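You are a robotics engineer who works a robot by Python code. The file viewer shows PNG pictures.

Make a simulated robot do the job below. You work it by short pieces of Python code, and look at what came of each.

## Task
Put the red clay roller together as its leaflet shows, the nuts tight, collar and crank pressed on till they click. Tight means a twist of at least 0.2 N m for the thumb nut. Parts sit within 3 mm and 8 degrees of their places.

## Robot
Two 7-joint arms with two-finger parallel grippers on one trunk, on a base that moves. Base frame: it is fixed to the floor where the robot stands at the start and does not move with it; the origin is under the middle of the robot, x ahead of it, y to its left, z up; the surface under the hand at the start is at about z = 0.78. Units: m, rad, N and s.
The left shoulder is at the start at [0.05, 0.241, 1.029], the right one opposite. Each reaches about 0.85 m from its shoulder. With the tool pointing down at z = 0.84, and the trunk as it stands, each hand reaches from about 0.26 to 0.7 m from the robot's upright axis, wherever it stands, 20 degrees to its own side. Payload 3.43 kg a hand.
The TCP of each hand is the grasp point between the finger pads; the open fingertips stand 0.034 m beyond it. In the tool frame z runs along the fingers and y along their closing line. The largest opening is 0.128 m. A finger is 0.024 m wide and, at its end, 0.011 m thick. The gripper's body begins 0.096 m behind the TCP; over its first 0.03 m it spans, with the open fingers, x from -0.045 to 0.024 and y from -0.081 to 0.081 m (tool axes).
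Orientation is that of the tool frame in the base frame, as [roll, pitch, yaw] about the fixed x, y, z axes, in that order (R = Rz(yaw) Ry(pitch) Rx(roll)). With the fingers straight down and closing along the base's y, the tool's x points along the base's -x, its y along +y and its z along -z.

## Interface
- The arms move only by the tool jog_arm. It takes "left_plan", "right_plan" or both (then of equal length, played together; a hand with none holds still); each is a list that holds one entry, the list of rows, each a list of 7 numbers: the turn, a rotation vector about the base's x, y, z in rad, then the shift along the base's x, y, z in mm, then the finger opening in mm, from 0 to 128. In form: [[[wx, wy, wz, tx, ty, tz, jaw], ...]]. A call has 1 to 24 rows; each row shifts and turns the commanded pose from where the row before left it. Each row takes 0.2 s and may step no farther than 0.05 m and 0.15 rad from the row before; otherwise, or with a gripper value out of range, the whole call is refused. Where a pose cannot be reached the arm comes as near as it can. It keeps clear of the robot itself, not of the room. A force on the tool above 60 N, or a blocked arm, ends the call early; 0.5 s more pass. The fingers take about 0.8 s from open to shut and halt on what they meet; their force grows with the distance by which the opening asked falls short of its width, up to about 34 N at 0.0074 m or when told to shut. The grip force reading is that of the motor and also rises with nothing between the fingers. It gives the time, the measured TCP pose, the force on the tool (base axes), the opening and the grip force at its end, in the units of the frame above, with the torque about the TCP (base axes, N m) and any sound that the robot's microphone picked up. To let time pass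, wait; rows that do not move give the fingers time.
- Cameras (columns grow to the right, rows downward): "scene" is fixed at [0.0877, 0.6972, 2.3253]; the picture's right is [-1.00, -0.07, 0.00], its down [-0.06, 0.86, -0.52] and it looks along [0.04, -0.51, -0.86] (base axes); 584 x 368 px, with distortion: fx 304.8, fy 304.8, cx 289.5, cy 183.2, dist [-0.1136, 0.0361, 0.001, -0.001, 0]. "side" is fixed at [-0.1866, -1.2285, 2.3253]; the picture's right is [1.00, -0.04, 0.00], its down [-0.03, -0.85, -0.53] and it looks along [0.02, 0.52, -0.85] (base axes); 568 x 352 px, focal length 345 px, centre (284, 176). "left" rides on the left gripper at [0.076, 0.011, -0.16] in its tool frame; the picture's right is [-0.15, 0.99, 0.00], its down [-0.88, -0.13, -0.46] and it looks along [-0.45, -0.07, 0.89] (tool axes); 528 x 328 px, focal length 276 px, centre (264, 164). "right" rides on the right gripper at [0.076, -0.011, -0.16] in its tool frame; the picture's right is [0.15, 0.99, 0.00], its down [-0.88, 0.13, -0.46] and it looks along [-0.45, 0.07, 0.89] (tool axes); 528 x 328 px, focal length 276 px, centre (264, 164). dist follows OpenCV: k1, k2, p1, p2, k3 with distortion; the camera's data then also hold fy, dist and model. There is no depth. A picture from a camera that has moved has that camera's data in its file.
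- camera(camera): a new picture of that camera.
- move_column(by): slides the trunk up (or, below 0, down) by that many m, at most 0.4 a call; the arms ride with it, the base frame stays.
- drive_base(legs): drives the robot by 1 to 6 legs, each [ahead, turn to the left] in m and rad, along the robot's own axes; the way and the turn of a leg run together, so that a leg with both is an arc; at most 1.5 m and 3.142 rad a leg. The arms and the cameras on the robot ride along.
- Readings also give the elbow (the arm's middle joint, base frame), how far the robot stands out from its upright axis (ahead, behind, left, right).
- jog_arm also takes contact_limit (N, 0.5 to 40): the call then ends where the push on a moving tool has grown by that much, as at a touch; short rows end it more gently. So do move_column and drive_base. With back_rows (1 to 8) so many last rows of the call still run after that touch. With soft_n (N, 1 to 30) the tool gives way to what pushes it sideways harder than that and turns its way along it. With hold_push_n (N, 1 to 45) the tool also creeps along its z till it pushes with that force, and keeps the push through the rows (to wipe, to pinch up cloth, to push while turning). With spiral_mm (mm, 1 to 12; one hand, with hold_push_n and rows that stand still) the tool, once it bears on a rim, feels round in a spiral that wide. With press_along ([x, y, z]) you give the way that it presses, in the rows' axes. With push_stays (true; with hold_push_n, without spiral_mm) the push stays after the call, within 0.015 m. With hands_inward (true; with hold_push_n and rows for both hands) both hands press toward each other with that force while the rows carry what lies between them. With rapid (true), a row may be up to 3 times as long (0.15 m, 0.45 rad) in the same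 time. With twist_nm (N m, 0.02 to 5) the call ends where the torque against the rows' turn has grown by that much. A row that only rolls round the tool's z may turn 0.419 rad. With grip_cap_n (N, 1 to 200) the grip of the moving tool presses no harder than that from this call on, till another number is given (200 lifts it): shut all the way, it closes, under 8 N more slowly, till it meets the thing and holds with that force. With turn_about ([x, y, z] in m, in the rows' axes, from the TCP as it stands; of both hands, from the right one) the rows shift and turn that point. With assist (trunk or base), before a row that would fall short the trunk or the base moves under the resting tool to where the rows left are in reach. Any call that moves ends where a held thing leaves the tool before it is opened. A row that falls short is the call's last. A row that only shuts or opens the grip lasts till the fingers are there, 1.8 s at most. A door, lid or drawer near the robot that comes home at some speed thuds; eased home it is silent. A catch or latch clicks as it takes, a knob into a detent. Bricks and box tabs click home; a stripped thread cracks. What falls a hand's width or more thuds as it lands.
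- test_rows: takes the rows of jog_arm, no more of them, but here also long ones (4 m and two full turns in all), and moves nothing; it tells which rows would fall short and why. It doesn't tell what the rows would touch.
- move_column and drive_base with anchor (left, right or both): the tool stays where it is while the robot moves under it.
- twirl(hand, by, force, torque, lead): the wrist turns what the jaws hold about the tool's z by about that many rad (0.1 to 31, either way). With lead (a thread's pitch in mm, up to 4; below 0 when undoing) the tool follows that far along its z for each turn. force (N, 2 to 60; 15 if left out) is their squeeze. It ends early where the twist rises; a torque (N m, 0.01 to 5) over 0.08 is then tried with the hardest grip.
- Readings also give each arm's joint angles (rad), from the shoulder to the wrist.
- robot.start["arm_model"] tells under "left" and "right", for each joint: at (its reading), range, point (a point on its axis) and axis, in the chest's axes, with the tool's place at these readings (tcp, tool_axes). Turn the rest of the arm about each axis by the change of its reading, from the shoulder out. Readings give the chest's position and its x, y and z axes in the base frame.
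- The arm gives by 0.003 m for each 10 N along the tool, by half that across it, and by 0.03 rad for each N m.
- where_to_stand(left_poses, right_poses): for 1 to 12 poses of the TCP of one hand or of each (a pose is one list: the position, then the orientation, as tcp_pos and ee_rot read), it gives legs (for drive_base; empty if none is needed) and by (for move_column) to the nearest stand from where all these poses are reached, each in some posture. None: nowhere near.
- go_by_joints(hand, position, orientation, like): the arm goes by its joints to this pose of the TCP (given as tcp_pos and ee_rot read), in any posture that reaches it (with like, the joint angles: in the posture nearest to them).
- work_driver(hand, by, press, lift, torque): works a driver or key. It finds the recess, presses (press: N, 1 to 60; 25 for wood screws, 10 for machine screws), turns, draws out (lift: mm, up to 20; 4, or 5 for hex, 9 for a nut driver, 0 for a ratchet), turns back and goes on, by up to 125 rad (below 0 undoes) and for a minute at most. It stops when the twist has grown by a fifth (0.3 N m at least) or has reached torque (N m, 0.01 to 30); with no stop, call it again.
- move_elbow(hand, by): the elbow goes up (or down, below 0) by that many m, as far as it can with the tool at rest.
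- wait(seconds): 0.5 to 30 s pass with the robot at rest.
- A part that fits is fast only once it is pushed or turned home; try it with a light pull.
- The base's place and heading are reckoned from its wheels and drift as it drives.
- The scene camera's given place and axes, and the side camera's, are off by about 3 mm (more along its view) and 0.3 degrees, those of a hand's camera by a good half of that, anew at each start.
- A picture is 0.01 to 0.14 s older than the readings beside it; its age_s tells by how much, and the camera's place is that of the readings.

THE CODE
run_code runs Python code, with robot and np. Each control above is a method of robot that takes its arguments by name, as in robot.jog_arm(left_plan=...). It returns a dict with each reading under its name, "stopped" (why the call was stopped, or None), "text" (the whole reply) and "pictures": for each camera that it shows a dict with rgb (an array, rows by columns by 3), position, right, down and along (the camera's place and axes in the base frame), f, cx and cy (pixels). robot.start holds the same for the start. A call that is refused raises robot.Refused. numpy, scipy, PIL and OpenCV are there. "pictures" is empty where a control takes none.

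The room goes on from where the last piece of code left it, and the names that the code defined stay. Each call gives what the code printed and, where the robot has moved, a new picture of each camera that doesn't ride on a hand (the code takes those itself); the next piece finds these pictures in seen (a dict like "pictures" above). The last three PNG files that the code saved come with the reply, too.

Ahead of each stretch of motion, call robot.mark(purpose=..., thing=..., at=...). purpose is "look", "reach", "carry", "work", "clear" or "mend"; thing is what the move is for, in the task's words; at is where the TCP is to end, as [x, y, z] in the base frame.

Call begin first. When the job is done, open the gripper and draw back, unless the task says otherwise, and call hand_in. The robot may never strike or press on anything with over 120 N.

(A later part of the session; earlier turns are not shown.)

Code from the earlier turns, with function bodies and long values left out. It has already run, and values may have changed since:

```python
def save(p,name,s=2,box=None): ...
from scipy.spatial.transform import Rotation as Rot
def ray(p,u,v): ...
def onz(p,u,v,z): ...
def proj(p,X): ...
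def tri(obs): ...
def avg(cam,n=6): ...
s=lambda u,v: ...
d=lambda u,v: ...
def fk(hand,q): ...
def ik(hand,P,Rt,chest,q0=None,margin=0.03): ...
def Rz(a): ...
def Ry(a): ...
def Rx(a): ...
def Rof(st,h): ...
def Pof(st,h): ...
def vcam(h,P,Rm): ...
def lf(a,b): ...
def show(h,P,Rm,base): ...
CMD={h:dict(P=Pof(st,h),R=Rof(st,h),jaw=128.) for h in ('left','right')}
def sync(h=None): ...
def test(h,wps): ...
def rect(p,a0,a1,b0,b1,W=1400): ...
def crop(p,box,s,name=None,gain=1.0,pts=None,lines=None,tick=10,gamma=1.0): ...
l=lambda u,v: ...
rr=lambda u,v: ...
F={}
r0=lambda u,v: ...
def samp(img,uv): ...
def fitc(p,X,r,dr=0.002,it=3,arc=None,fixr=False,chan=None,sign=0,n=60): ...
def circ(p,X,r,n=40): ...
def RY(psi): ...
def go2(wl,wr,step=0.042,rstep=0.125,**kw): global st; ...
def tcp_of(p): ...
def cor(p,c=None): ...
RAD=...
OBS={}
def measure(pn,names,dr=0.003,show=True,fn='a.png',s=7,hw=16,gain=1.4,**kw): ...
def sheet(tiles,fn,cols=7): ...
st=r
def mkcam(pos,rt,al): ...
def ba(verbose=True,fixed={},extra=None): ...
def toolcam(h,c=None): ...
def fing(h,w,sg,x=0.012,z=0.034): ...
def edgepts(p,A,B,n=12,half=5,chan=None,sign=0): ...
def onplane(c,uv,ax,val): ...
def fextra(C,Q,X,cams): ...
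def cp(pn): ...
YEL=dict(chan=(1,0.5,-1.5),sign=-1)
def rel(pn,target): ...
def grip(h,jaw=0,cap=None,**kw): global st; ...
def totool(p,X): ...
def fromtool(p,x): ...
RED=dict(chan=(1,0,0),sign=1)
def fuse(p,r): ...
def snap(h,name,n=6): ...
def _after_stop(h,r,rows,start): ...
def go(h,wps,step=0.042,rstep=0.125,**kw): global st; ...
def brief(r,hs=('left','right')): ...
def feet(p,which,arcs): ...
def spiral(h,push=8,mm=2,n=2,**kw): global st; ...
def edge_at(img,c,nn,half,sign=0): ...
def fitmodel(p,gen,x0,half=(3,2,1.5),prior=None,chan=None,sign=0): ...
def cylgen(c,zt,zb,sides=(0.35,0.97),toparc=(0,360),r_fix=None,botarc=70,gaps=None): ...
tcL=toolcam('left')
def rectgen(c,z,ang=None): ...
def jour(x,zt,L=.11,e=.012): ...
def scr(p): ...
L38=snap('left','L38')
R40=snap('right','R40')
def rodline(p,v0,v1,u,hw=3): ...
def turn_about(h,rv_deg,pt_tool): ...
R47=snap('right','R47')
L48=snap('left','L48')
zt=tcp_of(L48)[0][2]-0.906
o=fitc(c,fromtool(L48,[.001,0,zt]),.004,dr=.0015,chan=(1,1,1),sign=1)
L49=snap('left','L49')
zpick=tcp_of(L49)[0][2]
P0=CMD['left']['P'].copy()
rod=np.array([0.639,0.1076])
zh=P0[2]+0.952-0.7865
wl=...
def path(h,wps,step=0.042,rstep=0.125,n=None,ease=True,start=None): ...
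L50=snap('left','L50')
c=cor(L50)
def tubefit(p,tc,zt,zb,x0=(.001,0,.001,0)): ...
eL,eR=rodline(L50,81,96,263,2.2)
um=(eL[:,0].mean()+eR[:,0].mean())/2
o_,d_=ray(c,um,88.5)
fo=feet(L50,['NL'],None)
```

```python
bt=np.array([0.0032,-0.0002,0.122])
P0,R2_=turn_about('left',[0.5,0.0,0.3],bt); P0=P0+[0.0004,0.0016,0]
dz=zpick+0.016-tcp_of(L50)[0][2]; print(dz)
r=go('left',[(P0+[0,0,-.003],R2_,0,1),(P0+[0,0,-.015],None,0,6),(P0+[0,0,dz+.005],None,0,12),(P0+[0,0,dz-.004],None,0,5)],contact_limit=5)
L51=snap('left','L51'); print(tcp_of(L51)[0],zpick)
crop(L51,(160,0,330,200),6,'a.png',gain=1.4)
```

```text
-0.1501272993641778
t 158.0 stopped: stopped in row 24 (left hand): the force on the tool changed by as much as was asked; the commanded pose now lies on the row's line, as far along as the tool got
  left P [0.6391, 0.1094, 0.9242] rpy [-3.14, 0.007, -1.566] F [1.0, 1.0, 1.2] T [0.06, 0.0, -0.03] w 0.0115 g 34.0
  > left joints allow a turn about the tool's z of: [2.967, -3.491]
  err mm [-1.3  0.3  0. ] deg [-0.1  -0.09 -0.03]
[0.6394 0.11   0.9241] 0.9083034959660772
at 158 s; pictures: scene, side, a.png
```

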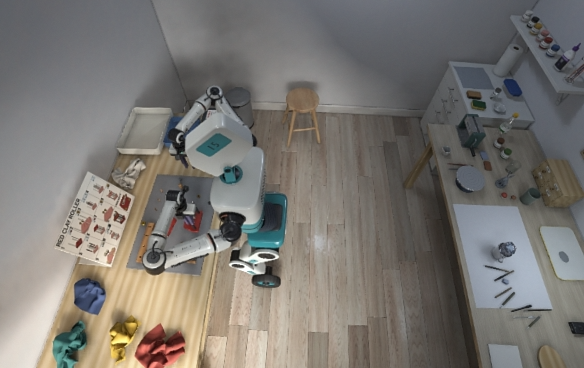

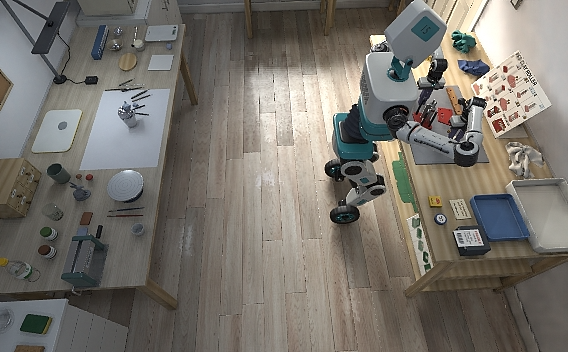

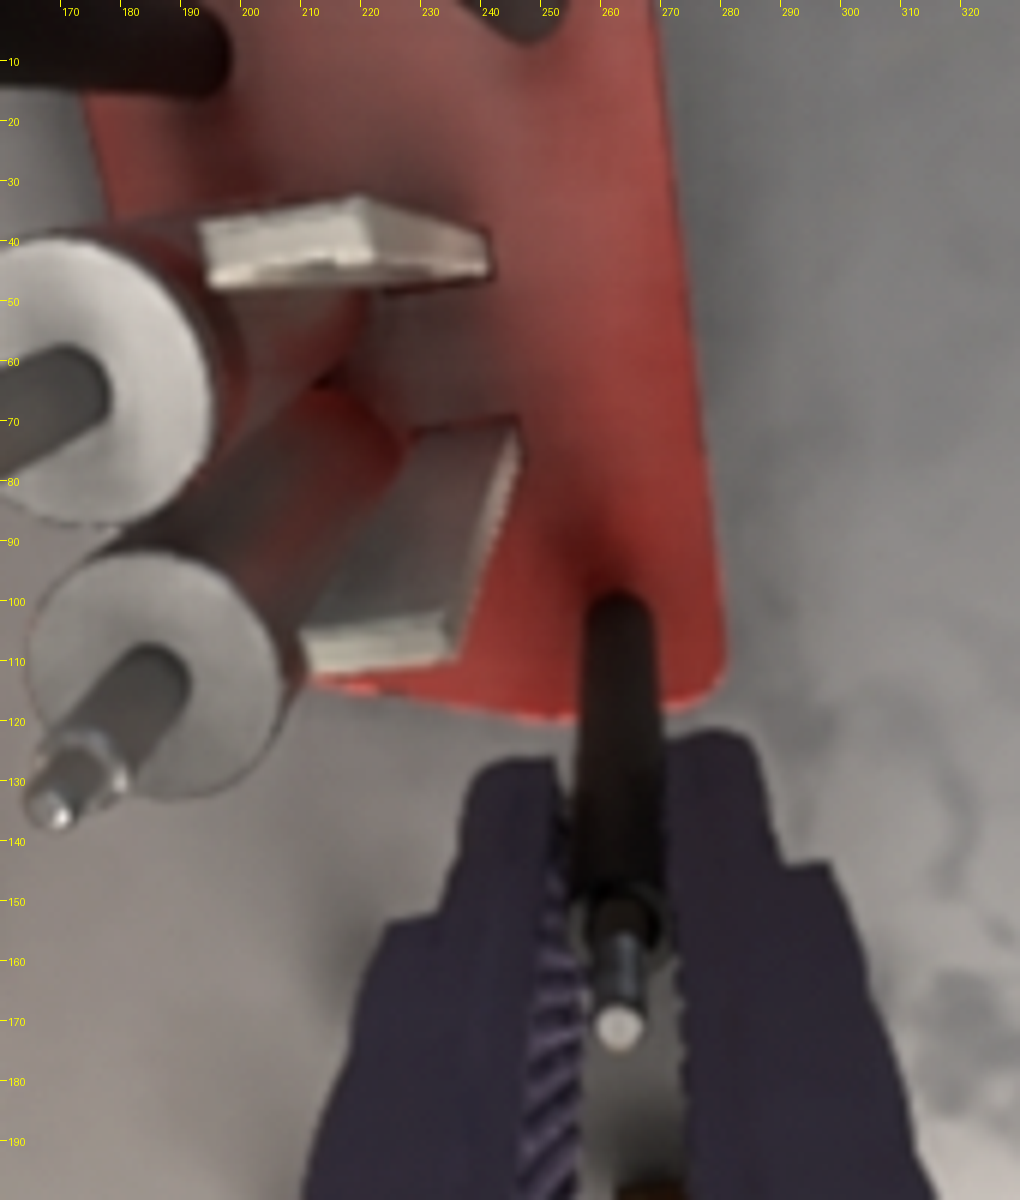

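```python
# plate-local frame: origin right big hole, u along h1->h2
def plate_frame(h1,h2):
    u=(h2-h1)[:2];u/=np.linalg.norm(u); return np.arctan2(u[1],u[0])
ang=np.arctan2(*(F['tp_r2']-F['tp_r3'])[1::-1]); print(np.degrees(ang),np.degrees(plate_frame(F['tp_h1'],F['tp_h2'])),np.degrees(np.arctan2(*(F['tp_r1']-F['tp_r2'])[1::-1]))-90)
def loc(X,o,a): d=np.array(X)[:2]-o[:2]; return np.array([d@[np.cos(a),np.sin(a)],d@[-np.sin(a),np.cos(a)]])*1000
for n in ('tp_h1','tp_r1','tp_r2','tp_r3'): print(n,loc(F[n],F['tp_h2'],ang))
c=cp('L2')
for uv in [(348,150),(354,139),(410,142),(530,188),(537,205),(543,380),(530,395),(392,387),(379,372),(362,260),(540,290),(460,391)]:
    print(uv,loc(onz(c,uv[0]/2.8,uv[1]/2.8,0.7946),F['tp_h2'],ang))
c=cor(L38); print('rack near edge',onz(c,425/2,20/2,0.804),onz(c,455/2,150/2,0.804),onz(c,428/2,22/2,0.7865))
```

```text
77.47646629283726 77.37579503651159 77.31664793081498
tp_h1 [-27.6419   0.0486]
tp_r1 [33.0395  7.9763]
tp_r2 [ 32.8993 -42.262 ]
tp_r3 [-61.6398 -42.262 ]
(348, 150) [-70.393  -58.3544]
(354, 139) [-75.3731 -54.8411]
(410, 142) [-75.9076 -29.2982]
(530, 188) [-59.5264  24.7797]
(537, 205) [-51.9888  27.702 ]
(543, 380) [37.5501 26.513 ]
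(530, 395) [46.6769 19.1825]
(392, 387) [ 47.3101 -53.909 ]
(379, 372) [ 39.2018 -59.6086]
(362, 260) [-19.6284 -59.6038]
(540, 290) [-10.8516  27.1985]
(460, 391) [ 47.0324 -17.9839]
rack near edge [0.8739 0.0993 0.804 ] [0.8747 0.1761 0.804 ] [0.8751 0.0995 0.7865]
at 158 s; pictures: none, as the robot has not moved
```

```python
PL=dict(h1=(-27.7,0),h2=(0,0),r1=(33,8),r2=(33,-42.2),r3=(-61.6,-42.2))
def pl2w(uw,o,a,z): return np.array([o[0]+(uw[0]*np.cos(a)-uw[1]*np.sin(a))/1000,o[1]+(uw[0]*np.sin(a)+uw[1]*np.cos(a))/1000,z])
ang=np.radians(77.4); gc=pl2w((-12,-16.3),F['tp_h2'],ang,0.85); print(gc)
robot.mark(purpose="clear",thing="third spacer tube",at=[0.64,0.11,1.0])
r=grip('left',22)
CMD['left']['R']=Rof(st,'left')
P0=CMD['left']['P'].copy()
wl=[(P0+[0,0,.035],None,24,1),(P0+[0,.003,.066],RY(92),28,1),(P0+[0.012,.022,.085],RY(100),34,1),([0.74,0.15,1.0],RY(168),70,8),([0.80,0.11,0.93],RY(236),96,8),(gc+[0,0,.02],RY(253),96,2),(gc,RY(257.4),96,1)]
rows,_=path('left',wl);print(len(rows)); print(robot.test_rows(left_plan=[rows])['text'])
robot.mark(purpose="reach",thing="top plate",at=[gc[0],gc[1],0.824])
r=go('left',wl)
L52=snap('left','L52'); c=cor(L52); print(tcp_of(L52)[0])
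save(L52,'l.png',2.8)
```

```text
[0.8092 0.0968 0.85  ]
t 158.8 stopped: None
  left P [0.639, 0.1094, 0.9242] rpy [-3.14, 0.007, -1.566] F [0.63, 0.19, -0.12] T [0.01, -0.01, -0.02] w 0.0216 g 0.1
  > left joints allow a turn about the tool's z of: [2.967, -3.491]
22
every row is in reach
t 163.7 stopped: None
  left P [0.8098, 0.0991, 0.8498] rpy [-3.138, 0.001, 1.344] F [0.2, 0.8, -0.3] T [0.0, 0.01, -0.02] w 0.0956 g 0.0
  > left joints allow a turn about the tool's z of: [5.411, -0.698]
  err mm [ 0.6  2.3 -0.2] deg [-0.01  0.21 -0.39]
[0.8101 0.0992 0.8501]
at 164 s; pictures: scene, side, l.png
```

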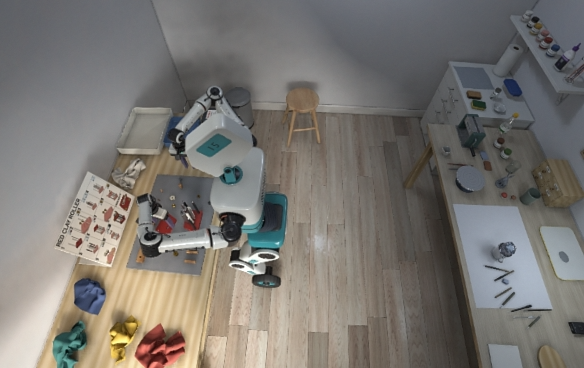

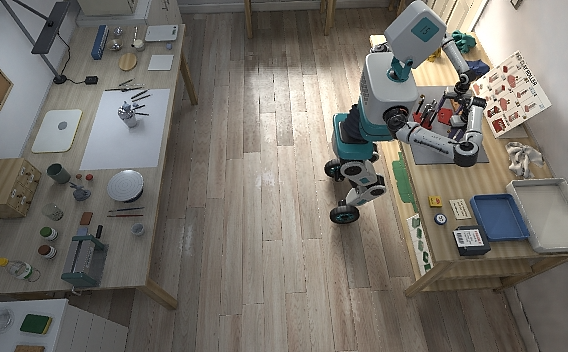

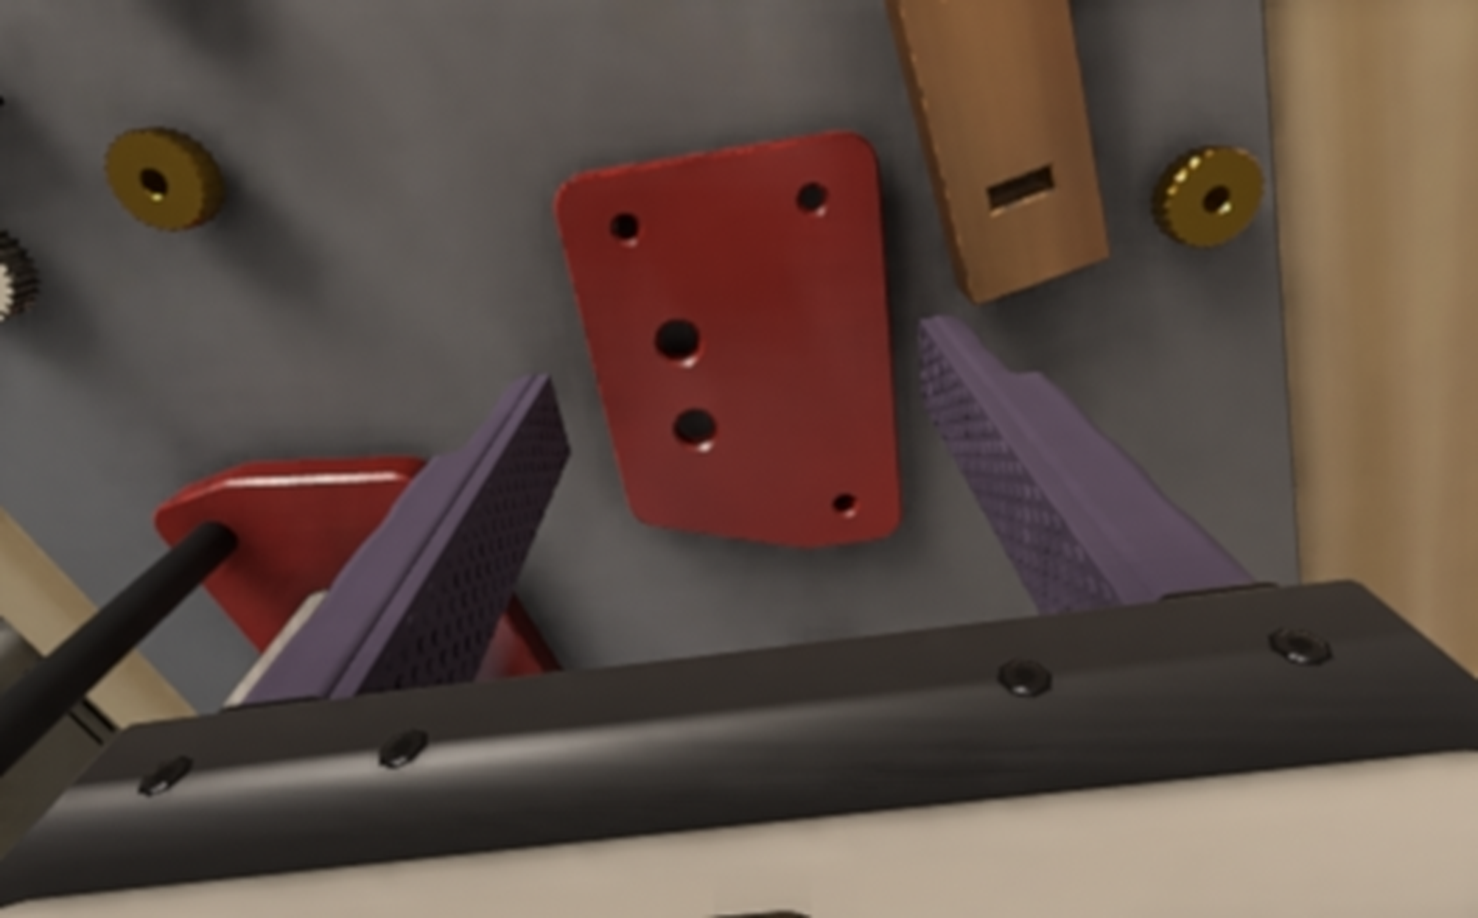

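```python
RAD.update(tp_h1=.0062,tp_h2=.0062,tp_r1=.0036,tp_r2=.0036,tp_r3=.0036)
T=measure('L52',['tp_h1','tp_h2','tp_r1','tp_r2','tp_r3'],dr=0.0025,hw=16,s=8,gain=1.6,**RED)
T+=measure('L52',['nut1','nut3'],dr=0.003,hw=16,s=8,gain=1.6,**YEL)
sheet(T,'a.png',7)
def edge_line(p,a,b,z):
    e=edgepts(p,a,b,n=20,half=3,chan=(1,-1,0)); return np.array([totool(p,onz(cor(p),*q,z)) for q in e])
eA=edge_line(L52,(560/2.8,225/2.8),(628/2.8,495/2.8),0.7946); eB=edge_line(L52,(878/2.8,175/2.8),(899/2.8,500/2.8),0.7946)
for e in (eA,eB): print(np.polyfit(e[:,0],e[:,1],1))
for n in ('tp_h1','tp_h2','tp_r1','tp_r2','tp_r3'): print(n,totool(L52,onz(c,*OBS['L52',n],0.7940))*1000)
```

```text
L52 tp_h1 [0.7901 0.0847 0.7946] r 6.05 res 0.09
L52 tp_h2 [0.7962 0.1118 0.7946] r 6.16 res 0.07
L52 tp_r1 [0.7958 0.146  0.7947] r 3.44 res 0.09
L52 tp_r2 [0.8447 0.1349 0.7947] r 3.54 res 0.07
L52 tp_r3 [0.8238 0.0429 0.7947] r 3.06 res 0.09
L52 nut1 [0.6912 0.2002 0.801 ] r 11.87 res 0.13
L52 nut3 [0.9399 0.098  0.8009] r 12.13 res 0.12
[-0.0007 -0.0421]
[-0.0025  0.0439]
tp_h1 [-18.7573 -16.1498  56.1735]
tp_h2 [  9.098  -16.2985  56.0995]
tp_r1 [ 42.4215 -24.3402  56.0335]
tp_r2 [42.4748 25.9695 55.8896]
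tp_r3 [-52.0502  26.1379  56.1416]
at 164 s; pictures: a.png
```

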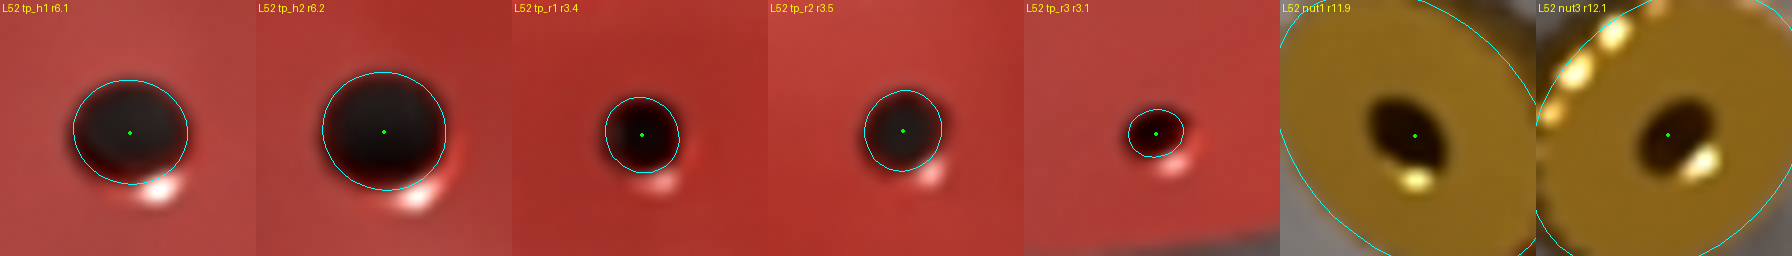

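```python
Pn=fromtool(L52,[-0.0029,0.0009,0]); Pn[2]=0.8238
tg=rel('L52',Pn)
r=go('left',[(tg+[0,0,.008],None,94,2),(tg,None,93,3)],contact_limit=5)
r=grip('left',0)
L53=snap('left','L53'); c=cor(L53); print(tcp_of(L53)[0]); zpick=tcp_of(L53)[0][2]
def holes(p,H0):
    c=cor(p); out={}
    for n,x0 in H0.items():
        o=fitc(c,fromtool(p,x0),RAD['tp_'+n],dr=.002,**RED); out[n]=totool(p,o['X'])
    return out
H0={n:totool(L53,np.r_[F['tp_'+n][:2],0.794]) for n in PL}
H=holes(L53,H0); print({k:v*1000 for k,v in H.items()})
crop(L53,(170,30,360,215),5,'a.png',gain=1.6,lines=[circ(c,fromtool(L53,H[n]),RAD['tp_'+n]) for n in H])
```

```text
t 165.7 stopped: None
  left P [0.8094, 0.096, 0.8245] rpy [-3.14, 0.002, 1.346] F [0.6, -0.3, -0.2] T [0.02, 0.03, 0.02] w 0.0937 g 0.1
  > left joints allow a turn about the tool's z of: [5.411, -0.698]
  err mm [0.  2.3 0.8] deg [-0.09  0.11 -0.28]
t 166.8 stopped: None
  left P [0.8096, 0.0962, 0.8245] rpy [-3.14, 0.002, 1.346] F [-0.08, 0.0, 0.26] T [-0.03, -0.06, 0.04] w 0.0858 g 33.2
  > left joints allow a turn about the tool's z of: [5.411, -0.698]
[0.8095 0.0966 0.8241]
{'h1': array([-16.2468, -17.5089,  30.166 ]), 'h2': array([ 11.674 , -17.4991,  30.0682]), 'r1': array([ 45.1331, -25.729 ,  29.9732]), 'r2': array([45.3255, 24.753 , 29.8366]), 'r3': array([-49.5729,  24.9687,  30.1683])}
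at 167 s; pictures: scene, side, a.png
```

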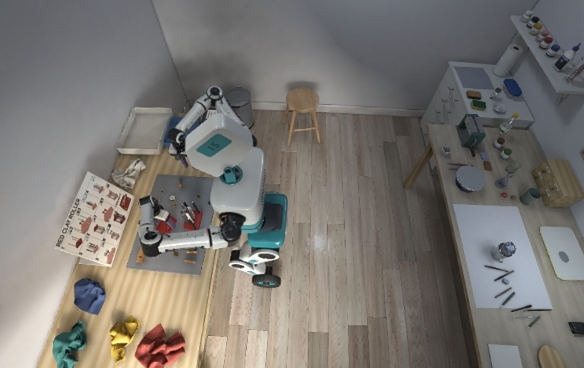

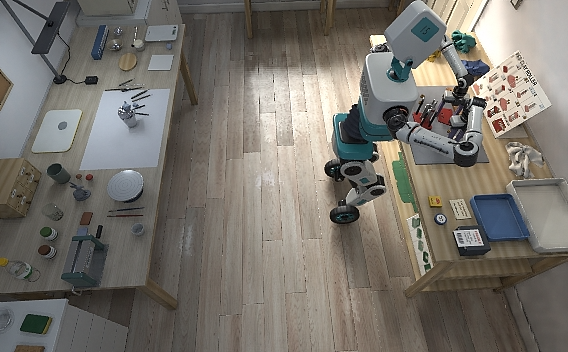

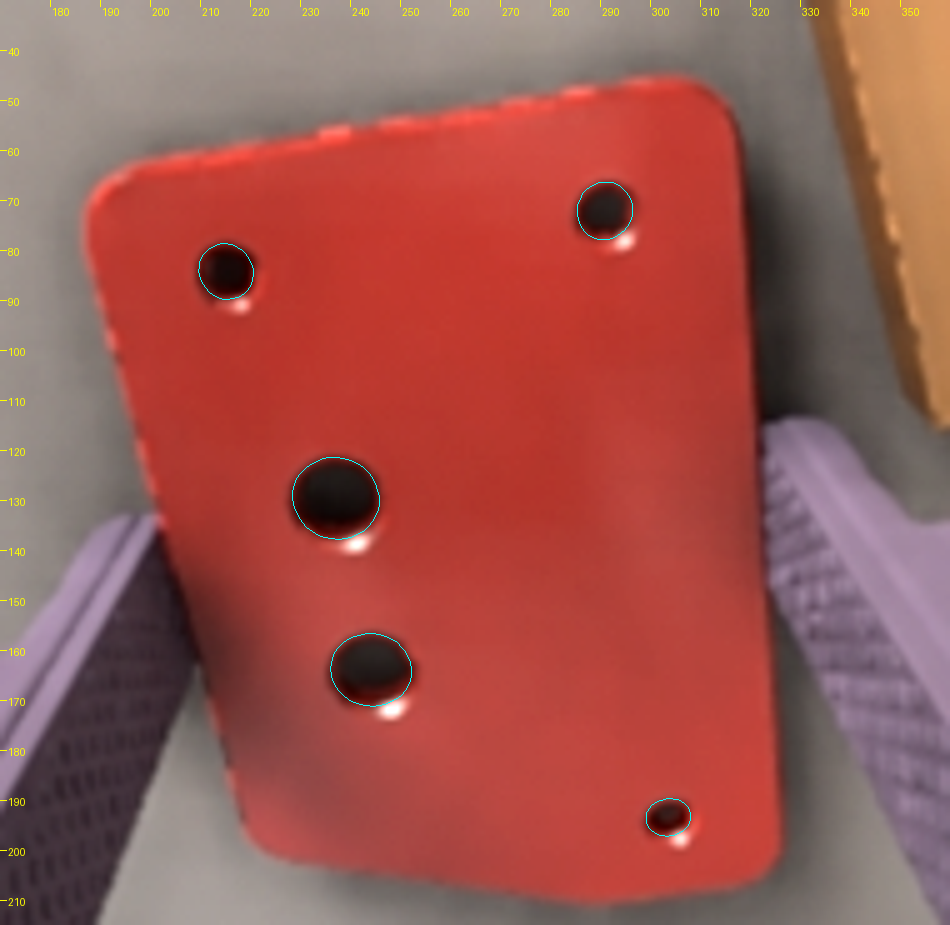

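```python
print(onz(cor(L51),263.3,171.3,0.9436))
RODS=dict(r1=np.array([0.6888,0.0138]),r2=np.array([0.6386,0.0143]),r3=np.array([0.6392,0.1086]))
camp=tcL['position']; Hs={n:camp+(v-camp)*0.995 for n,v in H.items()}
def solve_pose(Ht,W,Rt0):
    A=np.array([(Rt0@Ht[n])[:2] for n in W]);B=np.array([W[n][:2] for n in W]); a,b=A.mean(0),B.mean(0)
    A0,B0=A-a,B-b; th=np.arctan2((A0[:,0]*B0[:,1]-A0[:,1]*B0[:,0]).sum(),(A0*B0).sum())
    R2=Rz(th)[:2,:2]; t=b-R2@a; return t,th,(A@R2.T+t-B)*1000
t,th,res=solve_pose(Hs,RODS,RY(90)); print(t,np.degrees(th),res)
psi=90+np.degrees(th)+0.25
for n in ('h1','h2'): print(n,(Rz(th)@RY(90)@Hs[n])[:2]+t)
P0=CMD['left']['P'].copy(); hv=np.array([t[0]+0.0005,t[1]-0.001,1.016])
wl=[(P0+[0,0,.008],None,0,1),(P0+[-.001,0,.032],None,0,1)]
N=21
for k in range(1,N+1):
    s_=k/N; z=0.856+(1.032-0.856)*min(1,s_/0.5)**0.9 if s_<0.86 else 1.032+(hv[2]-1.032)*(s_-0.857)/0.143
    a=np.clip((s_-0.33)/0.62,0,1); a=a*a*(3-2*a)
    wl.append(([P0[0]-.001+(hv[0]-P0[0]+.001)*a,P0[1]+(hv[1]-P0[1])*a,z],RY(257.4+(psi-257.4)*s_),0,1))
print(np.array([w[0] for w in wl])); rows,_=path('left',wl);print(len(rows)); print(robot.test_rows(left_plan=[rows])['text'])
```

```text
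[0.6394 0.1078 0.9436]
[0.6637 0.0594] -0.5508734021135431 [[-0.0117  0.0985]
 [-0.0408 -0.1101]
 [ 0.0524  0.0116]]
h1 [0.6812 0.075 ]
h2 [0.6809 0.0473]
[[0.8094 0.0937 0.8317]
 [0.8084 0.0937 0.8557]
 [0.8084 0.0937 0.8772]
 [0.8084 0.0937 0.8956]
 [0.8084 0.0937 0.913 ]
 [0.8084 0.0937 0.9298]
 [0.8084 0.0937 0.9463]
 [0.8084 0.0937 0.9624]
 [0.8084 0.0937 0.9782]
 [0.8056 0.0931 0.9938]
 [0.7986 0.0913 1.0092]
 [0.7881 0.0888 1.0244]
 [0.7749 0.0855 1.032 ]
 [0.7598 0.0818 1.032 ]
 [0.7436 0.0779 1.032 ]
 [0.727  0.0738 1.032 ]
 [0.7109 0.0699 1.032 ]
 [0.6959 0.0662 1.032 ]
 [0.683  0.063  1.032 ]
 [0.6729 0.0606 1.032 ]
 [0.6664 0.059  1.0267]
 [0.6642 0.0584 1.0213]
 [0.6642 0.0584 1.016 ]]
23
every row is in reach
at 167 s; pictures: scene, side
```

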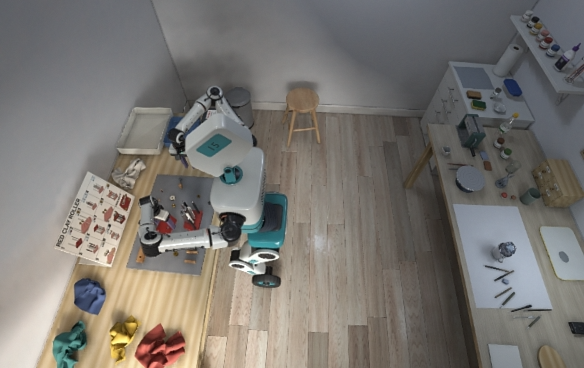

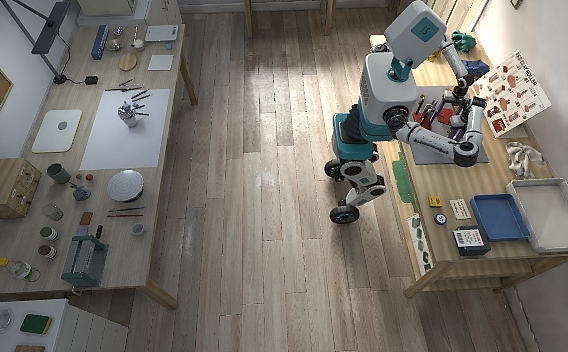

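```python
robot.mark(purpose="carry",thing="top plate",at=[t[0],t[1],0.96])
r=go('left',wl)
L54=snap('left','L54'); c=cor(L54); print(tcp_of(L54)[0])
H2=holes(L54,H); print({k:(v-H[k])*1000 for k,v in H2.items()})
crop(L54,(170,10,360,215),5,'a.png',gain=1.6)
```

```text
t 171.9 stopped: None
  left P [0.6636, 0.0595, 1.0166] rpy [-3.14, 0.001, -1.578] F [-0.5, -0.4, -1.5] T [0.03, -0.03, 0.01] w 0.0858 g 33.8
  > left joints allow a turn about the tool's z of: [2.967, -3.84]
  err mm [-0.6  1.1  0.6] deg [ 0.06 -0.09 -0.11]
[0.6638 0.0592 1.0162]
{'h1': array([-0.2451,  0.6138, -0.001 ]), 'h2': array([-1.0849,  0.4571,  0.0005]), 'r1': array([-0.5441,  0.6895, -0.0007]), 'r2': array([-0.4946,  0.1448,  0.0004]), 'r3': array([-0.7336,  0.3259,  0.0003])}
at 172 s; pictures: scene, side, a.png
```

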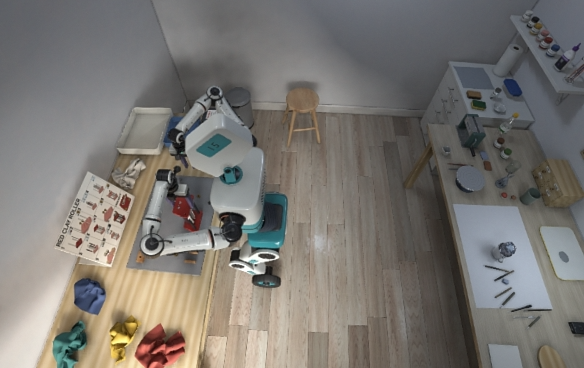

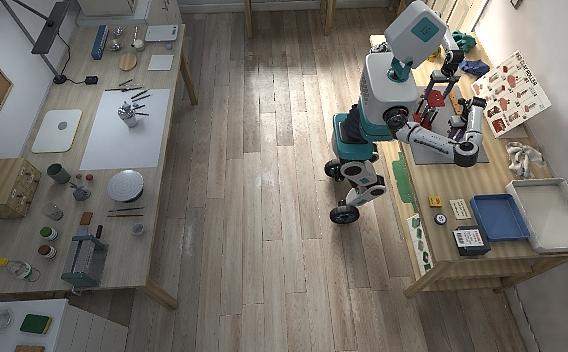

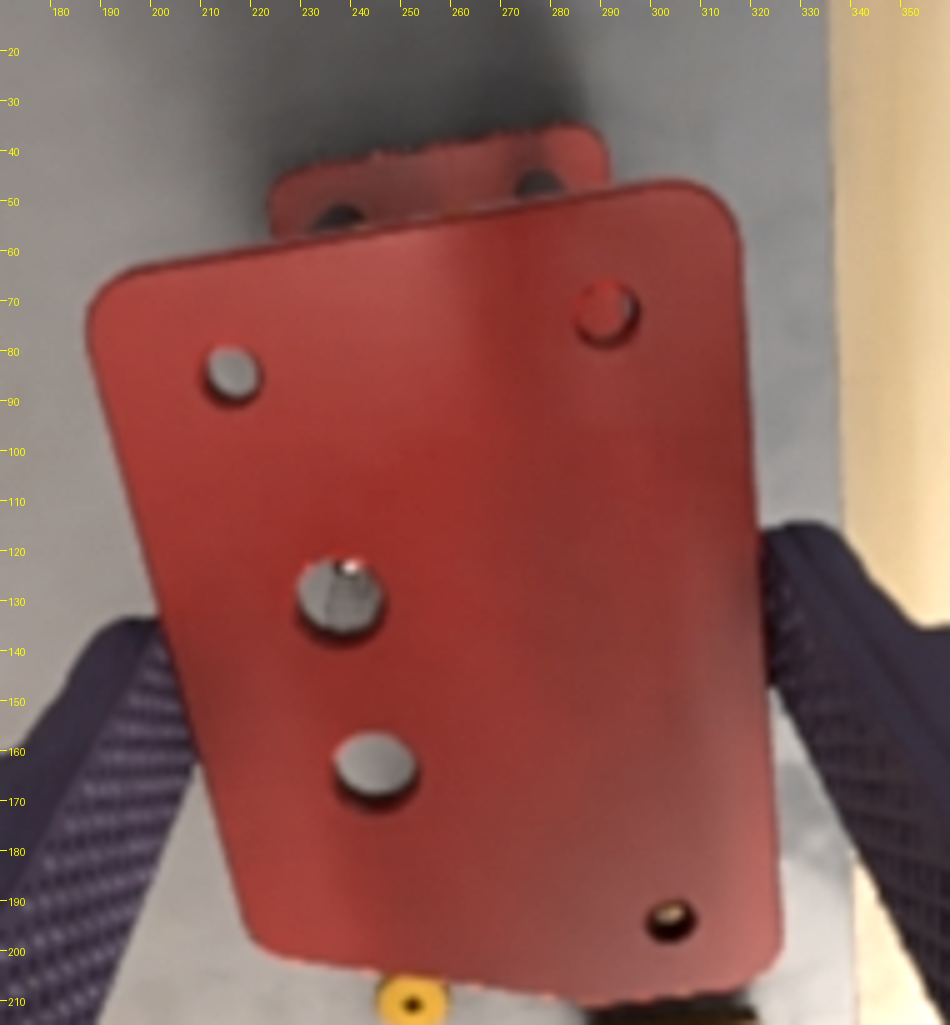

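```python
print('red tip',onz(c,239.3,122.6,0.970),'hole',fromtool(L54,Hs['h2']))
P0=CMD['left']['P'].copy()
r=go('left',[(P0+[0,0,-.031],None,0,8)],contact_limit=2)
L55=snap('left','L55'); c=cor(L55); print(tcp_of(L55)[0])
ims=[]
for n in ('r1','r2','r3','h2','h1'):
    u,v=proj(c,fromtool(L55,Hs[n]))[0]
    ls=[circ(c,fromtool(L55,Hs[n]),RAD['tp_'+n])]
    if n in RODS: ls.append(circ(c,np.r_[RODS[n],0.9436],.0021))
    ims.append(np.array(crop(L55,(int(u)-13,int(v)-13,int(u)+13,int(v)+13),12,gain=1.5,lines=ls,tick=5)))
sheet(ims,'a.png',5)
```

```text
red tip [0.6811 0.0476 0.97  ] hole [0.6811 0.0472 0.9871]
t 173.8 stopped: None
  left P [0.6647, 0.0598, 0.9843] rpy [-3.14, 0.001, -1.579] F [-0.4, 0.5, -2.2] T [0.01, -0.01, -0.02] w 0.0858 g 33.7
  > left joints allow a turn about the tool's z of: [2.967, -3.84]
  err mm [ 0.5  1.4 -0.7] deg [ 0.06 -0.09 -0.17]
[0.6643 0.0599 0.9839]
at 174 s; pictures: scene, side, a.png
```

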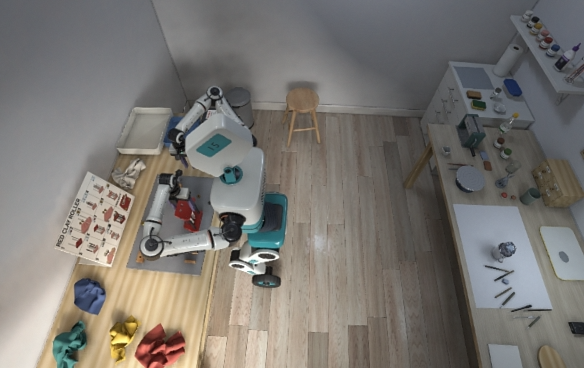

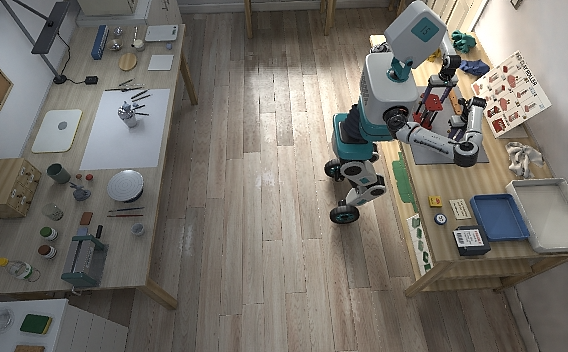

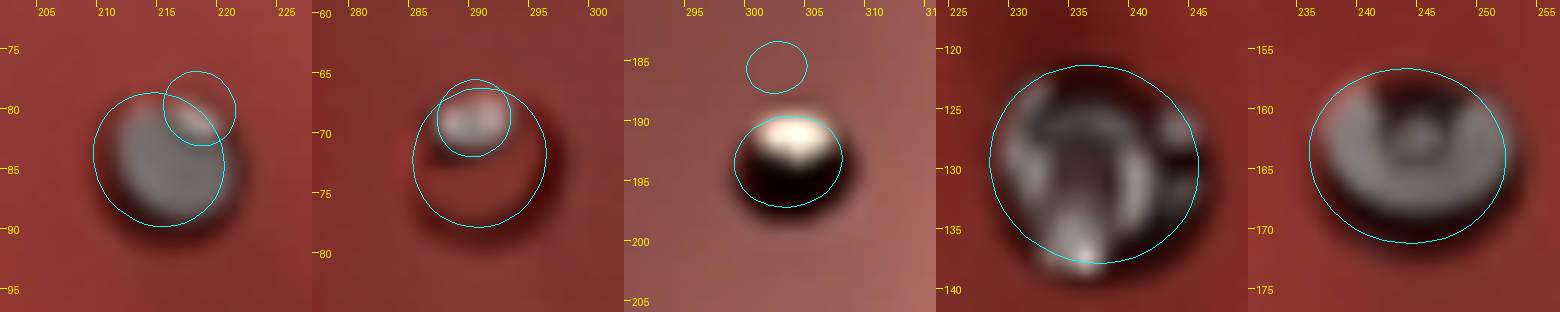

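```python
P0=CMD['left']['P']+[-0.0003,-0.0007,0]
r=go('left',[(P0+[0,0,-.001],None,0,1),(P0+[0,0,-.029],None,0,14)],contact_limit=4)
L56=snap('left','L56'); c=cor(L56); print(tcp_of(L56)[0], zpick+0.136)
crop(L56,(170,30,360,225),5,'a.png',gain=1.6)
```

```text
t 177.1 stopped: None
  left P [0.6647, 0.0588, 0.9579] rpy [-3.14, 0.002, -1.579] F [0.6, 0.8, 1.8] T [0.07, 0.06, 0.01] w 0.0858 g 34.0
  > left joints allow a turn about the tool's z of: [2.967, -3.84]
  err mm [0.8 1.1 1.9] deg [ 0.11 -0.09 -0.17]
[0.6647 0.0588 0.9573] 0.9600616781672794
at 177 s; pictures: scene, side, a.png
```

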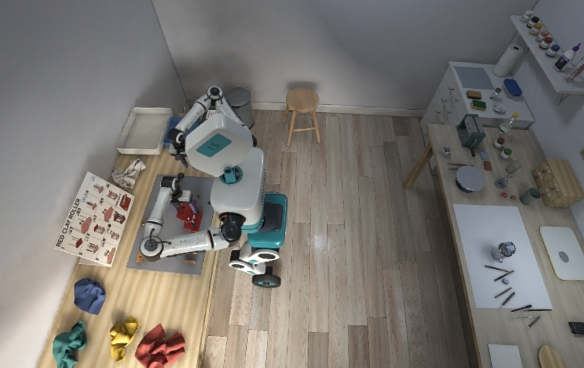

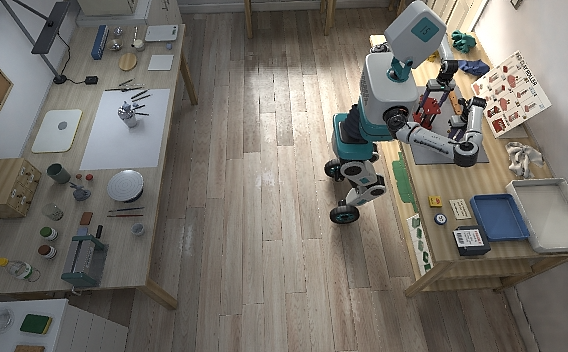

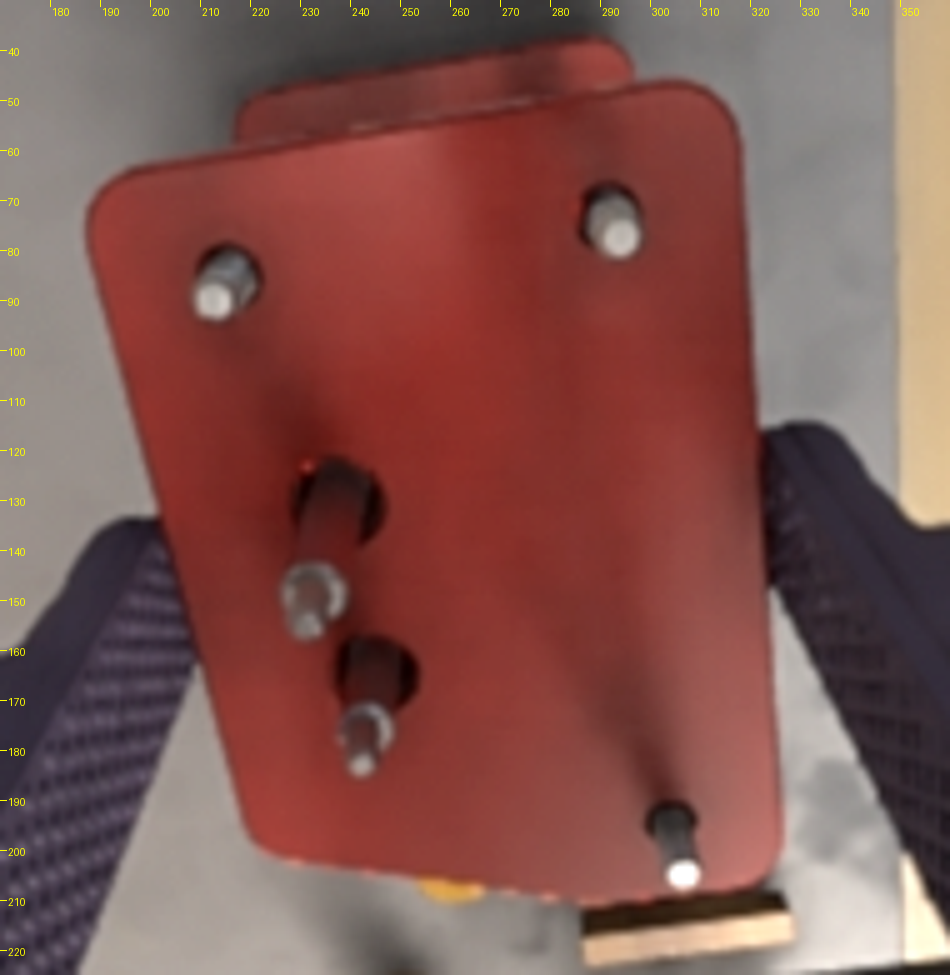

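```python
for uv in [(1350,580),(1478,683),(130,727),(0,860),(700,652)]:
    print(uv,onplane(tcL,(uv[0]/2.8,uv[1]/2.8),0,0.024)*1000)
c=cor(L56)
for n,uv,z in (('FR',(212.6,90.2),.9436),('NR',(293.8,77.2),.9436),('NL',(306.6,204.7),.9436),('red tip',(231.5,155),.970),('plain tip',(242.3,182.8),.953)): print(n,onz(c,*uv,z))
print('red',tri([(c,231.5,155),(cor(R47),258.2,134),(cor(L50),205.3,50.4),(cor(R40),313.3,86.3)]))
print('plain',tri([(c,242.3,182.8),(cor(L51),168.5,134.7),(cor(R47),267,59.5),(cor(R40),317.3,52.5)]))
```

```text
(1350, 580) [ 24.      62.4503 -96.9287]
(1478, 683) [  24.       62.8083 -110.7613]
(130, 727) [ 24.    -61.298 -97.304]
(0, 860) [  24.      -62.0897 -112.5387]
(700, 652) [ 24.      -0.3417 -96.1727]
FR [0.6893 0.014  0.9436]
NR [0.6394 0.0141 0.9436]
NL [0.64   0.1079 0.9436]
red tip [0.6817 0.0469 0.97  ]
plain tip [0.6823 0.0761 0.953 ]
red (array([0.6808, 0.0465, 0.9713]), [array([1.1, 0.2]), array([-0.6, -1.5]), array([-0.8, -0.4]), array([0.4, 0.5])])
plain (array([0.6811, 0.075 , 0.9548]), [array([ 1.3, -0.3]), array([0.3, 0.3]), array([0.8, 0. ]), array([0.6, 0.4])])
at 177 s; pictures: none, as the robot has not moved
```

```python
robot.mark(purpose="clear",thing="top plate",at=[0.665,0.059,1.02])
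r=grip('left',98)
CMD['left']['P']=(Pof(st,'left')+tcp_of(L56)[0])/2; CMD['left']['R']=Rof(st,'left')
P0=CMD['left']['P'].copy()
tg=np.array([0.7962,-0.0203,0.8295])
wl=[(P0+[0,0,.035],RY(90),98,1),(P0+[0.008,-.002,.064],None,90,1),([0.715,0.035,1.03],None,72,1),([0.755,0.008,1.015],None,52,1),([0.785,-0.012,0.98],None,36,1),(tg+[-.001,0,.105],None,30,1),(tg+[0,0,.06],None,30,1),(tg+[0,0,.022],None,28,1),(tg+[0,0,.005],None,27,1),(tg,None,27,1)]
robot.mark(purpose="reach",thing="upper bush",at=list(tg))
r=go('left',wl)
L57=snap('left','L57'); c=cor(L57); print(tcp_of(L57)[0])
o=fitc(c,F['bushC'],.0083,dr=.003,**YEL); print(o,totool(L57,o['X']))
crop(L57,(225,105,305,180),9,'a.png',gain=1.6,lines=[circ(c,o['X'],o['r'])])
```

```text
t 178.1 stopped: None
  left P [0.664, 0.0581, 0.9568] rpy [-3.14, 0.002, -1.579] F [-0.07, -0.12, 1.02] T [0.0, -0.01, -0.02] w 0.0977 g 0.1
  > left joints allow a turn about the tool's z of: [2.967, -3.84]
t 181.1 stopped: None
  left P [0.7956, -0.0207, 0.8287] rpy [3.139, -0.003, -1.569] F [0.2, 0.4, 0.1] T [0.0, 0.0, 0.0] w 0.0273 g 0.0
  > left joints allow a turn about the tool's z of: [2.618, -3.316]
  err mm [-0.6 -0.4 -0.8] deg [-0.17  0.15  0.1 ]
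[ 0.796  -0.0203  0.8281]
{'X': array([ 0.7956, -0.0205,  0.7991]), 'r': np.float64(0.008347174440648001), 'uv': array([264.0916, 141.6362]), 'res': np.float64(0.11578846397517174), 'n': 60} [0.0002 0.0002 0.029 ]
at 181 s; pictures: scene, side, a.png
```

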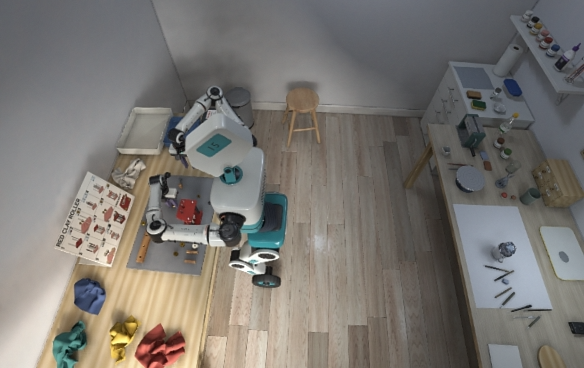

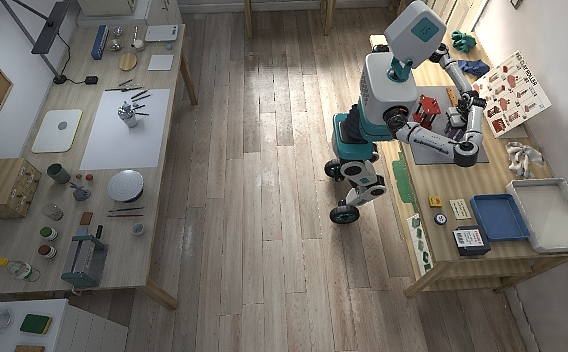

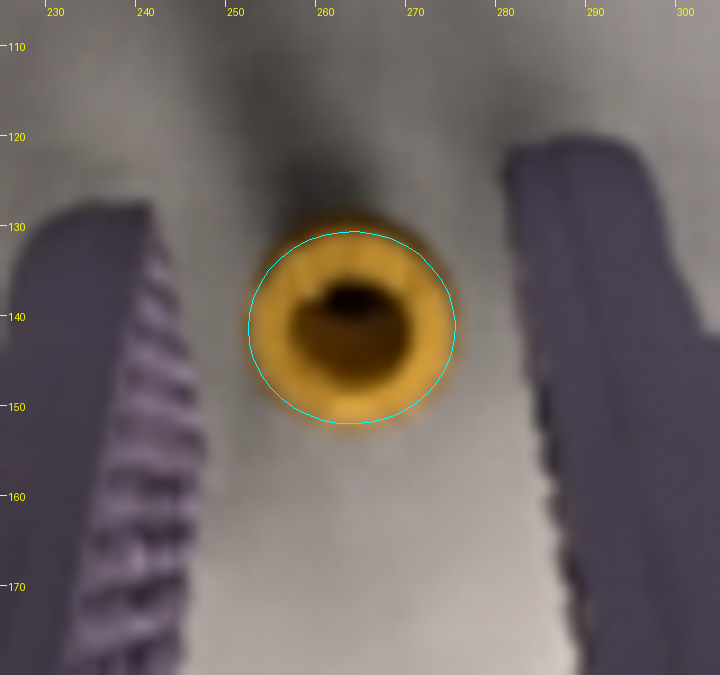

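```python
r=grip('left',0)
L58=snap('left','L58'); zpick=tcp_of(L58)[0][2]; o=fitc(cor(L58),o['X'],.0083,dr=.002,**YEL); held=totool(L58,o['X']); print(held,zpick)
P0=CMD['left']['P'].copy()
hv=np.array([0.682,0.0753,1.003])
robot.mark(purpose="carry",thing="upper bush",at=[0.681,0.075,0.964])
wl=[(P0+[0,0.002,.02],None,0,1),(P0+[-.004,0.015,.062],None,0,1),([0.784,0.017,0.932],None,0,1),([0.772,0.042,0.97],None,0,1),([0.752,0.064,1.003],None,0,1),([0.722,0.075,1.016],None,0,1),([0.695,0.076,1.014],None,0,1),(hv+[.001,0,.004],None,0,1),(hv,None,0,1)]
r=go('left',wl)
L59=snap('left','L59'); c=cor(L59); print(tcp_of(L59)[0])
o=fitc(c,fromtool(L59,held),.0083,dr=.002,**YEL); print(totool(L59,o['X']),o['X'])
crop(L59,(205,30,335,185),7,'a.png',gain=1.4,lines=[circ(c,o['X'],o['r'])])
```

```text
t 182.1 stopped: None
  left P [0.7952, -0.0208, 0.8287] rpy [3.139, -0.003, -1.571] F [-0.16, 0.11, -0.02] T [0.02, -0.03, 0.0] w 0.0157 g 33.8
  > left joints allow a turn about the tool's z of: [2.618, -3.316]
[ 0.    -0.     0.029] 0.8280591317749031
t 184.2 stopped: None
  left P [0.6816, 0.0757, 1.0025] rpy [3.139, -0.003, -1.569] F [0.1, 0.7, -0.5] T [-0.02, -0.02, -0.03] w 0.0157 g 33.6
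  > left joints allow a turn about the tool's z of: [2.967, -3.84]
  err mm [-0.4  0.4 -0.5] deg [-0.17  0.15  0.1 ]
[0.6818 0.076  1.0028]
[-0.0004 -0.0001  0.029 ] [0.6818 0.0763 0.9738]
at 184 s; pictures: scene, side, a.png
```

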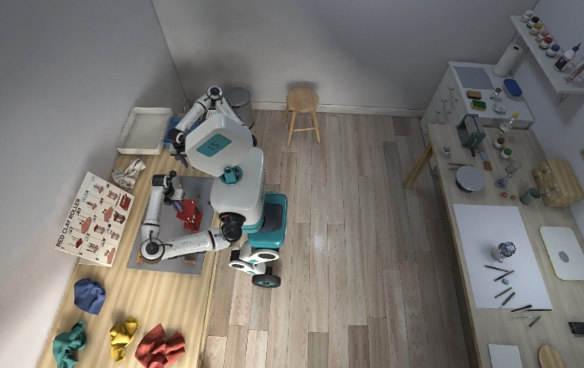

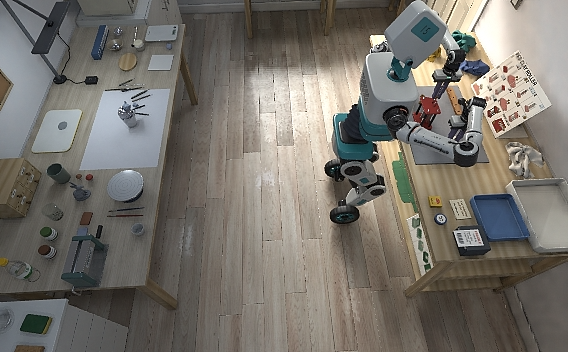

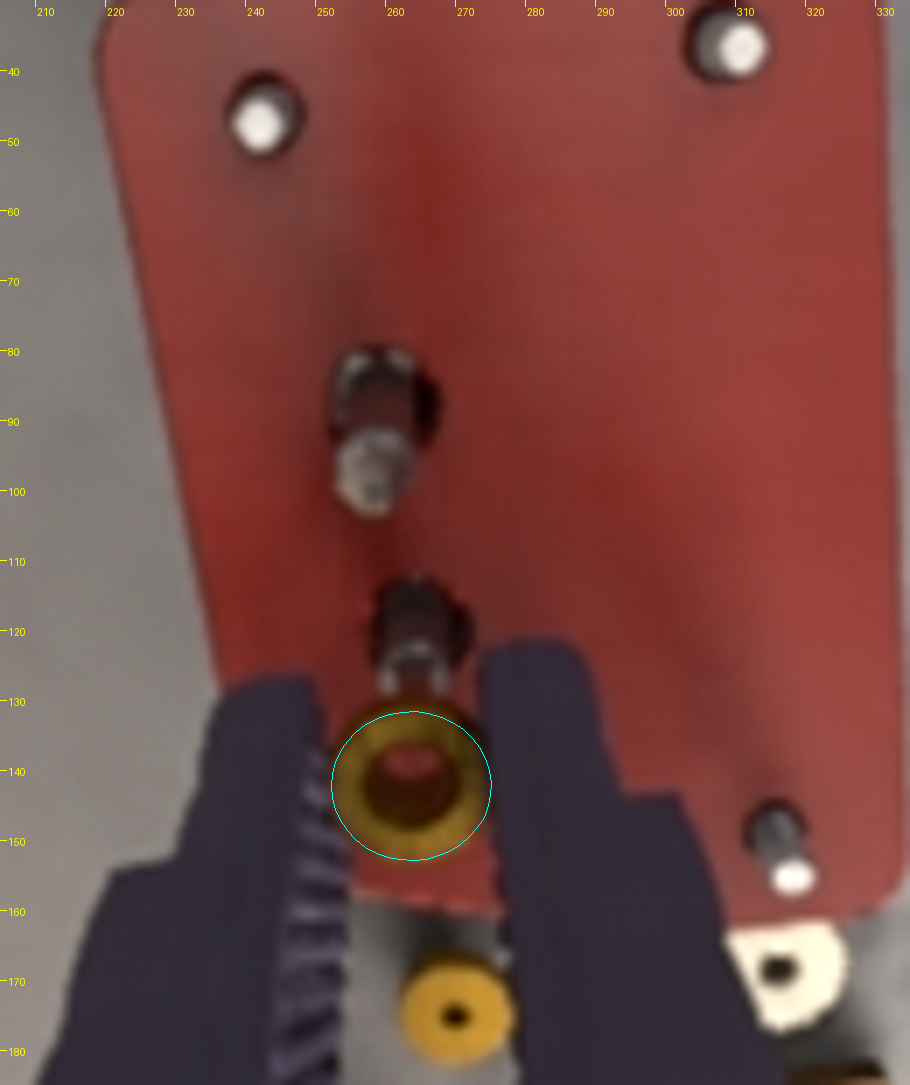

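```python
def tips(p,names=('NR','FR','NL')):
    c=cor(p); return {n:fitc(c,np.r_[RODS[{'NR':'r2','FR':'r1','NL':'r3'}[n]],0.9436],.0021,dr=.0016,chan=(1,1,1),sign=-1,it=4)['X'] for n in names}
print(tips(L59))
oh1=fitc(c,[0.681,0.075,0.9275],.0063,dr=.0018,arc=(170,370),**RED); oh2=fitc(c,[0.681,0.047,0.9275],.0063,dr=.0018,arc=(150,390),**RED); print(oh1,oh2,sep='\n')
print('shoulder',onz(c,264,127,0.946),'red shoulder',onz(c,258.3,97.3,0.962))
crop(L59,(240,72,290,140),14,'a.png',gain=2.0,lines=[circ(c,q['X'],q['r']) for q in (oh1,oh2)],tick=5)
```

```text
{'NR': array([0.6381, 0.0134, 0.9436]), 'FR': array([0.6882, 0.0131, 0.9436]), 'NL': array([0.6386, 0.1075, 0.9436])}
{'X': array([0.6803, 0.0744, 0.9275]), 'r': np.float64(0.006412152275739588), 'uv': array([265.0468, 120.1211]), 'res': np.float64(0.19432566322986064), 'n': 57}
{'X': array([0.6808, 0.0463, 0.9275]), 'r': np.float64(0.007098102494947042), 'uv': array([259.42  ,  87.8139]), 'res': np.float64(0.14710847055211665), 'n': 57}
shoulder [0.6812 0.0742 0.946 ] red shoulder [0.6812 0.046  0.962 ]
at 184 s; pictures: a.png
```

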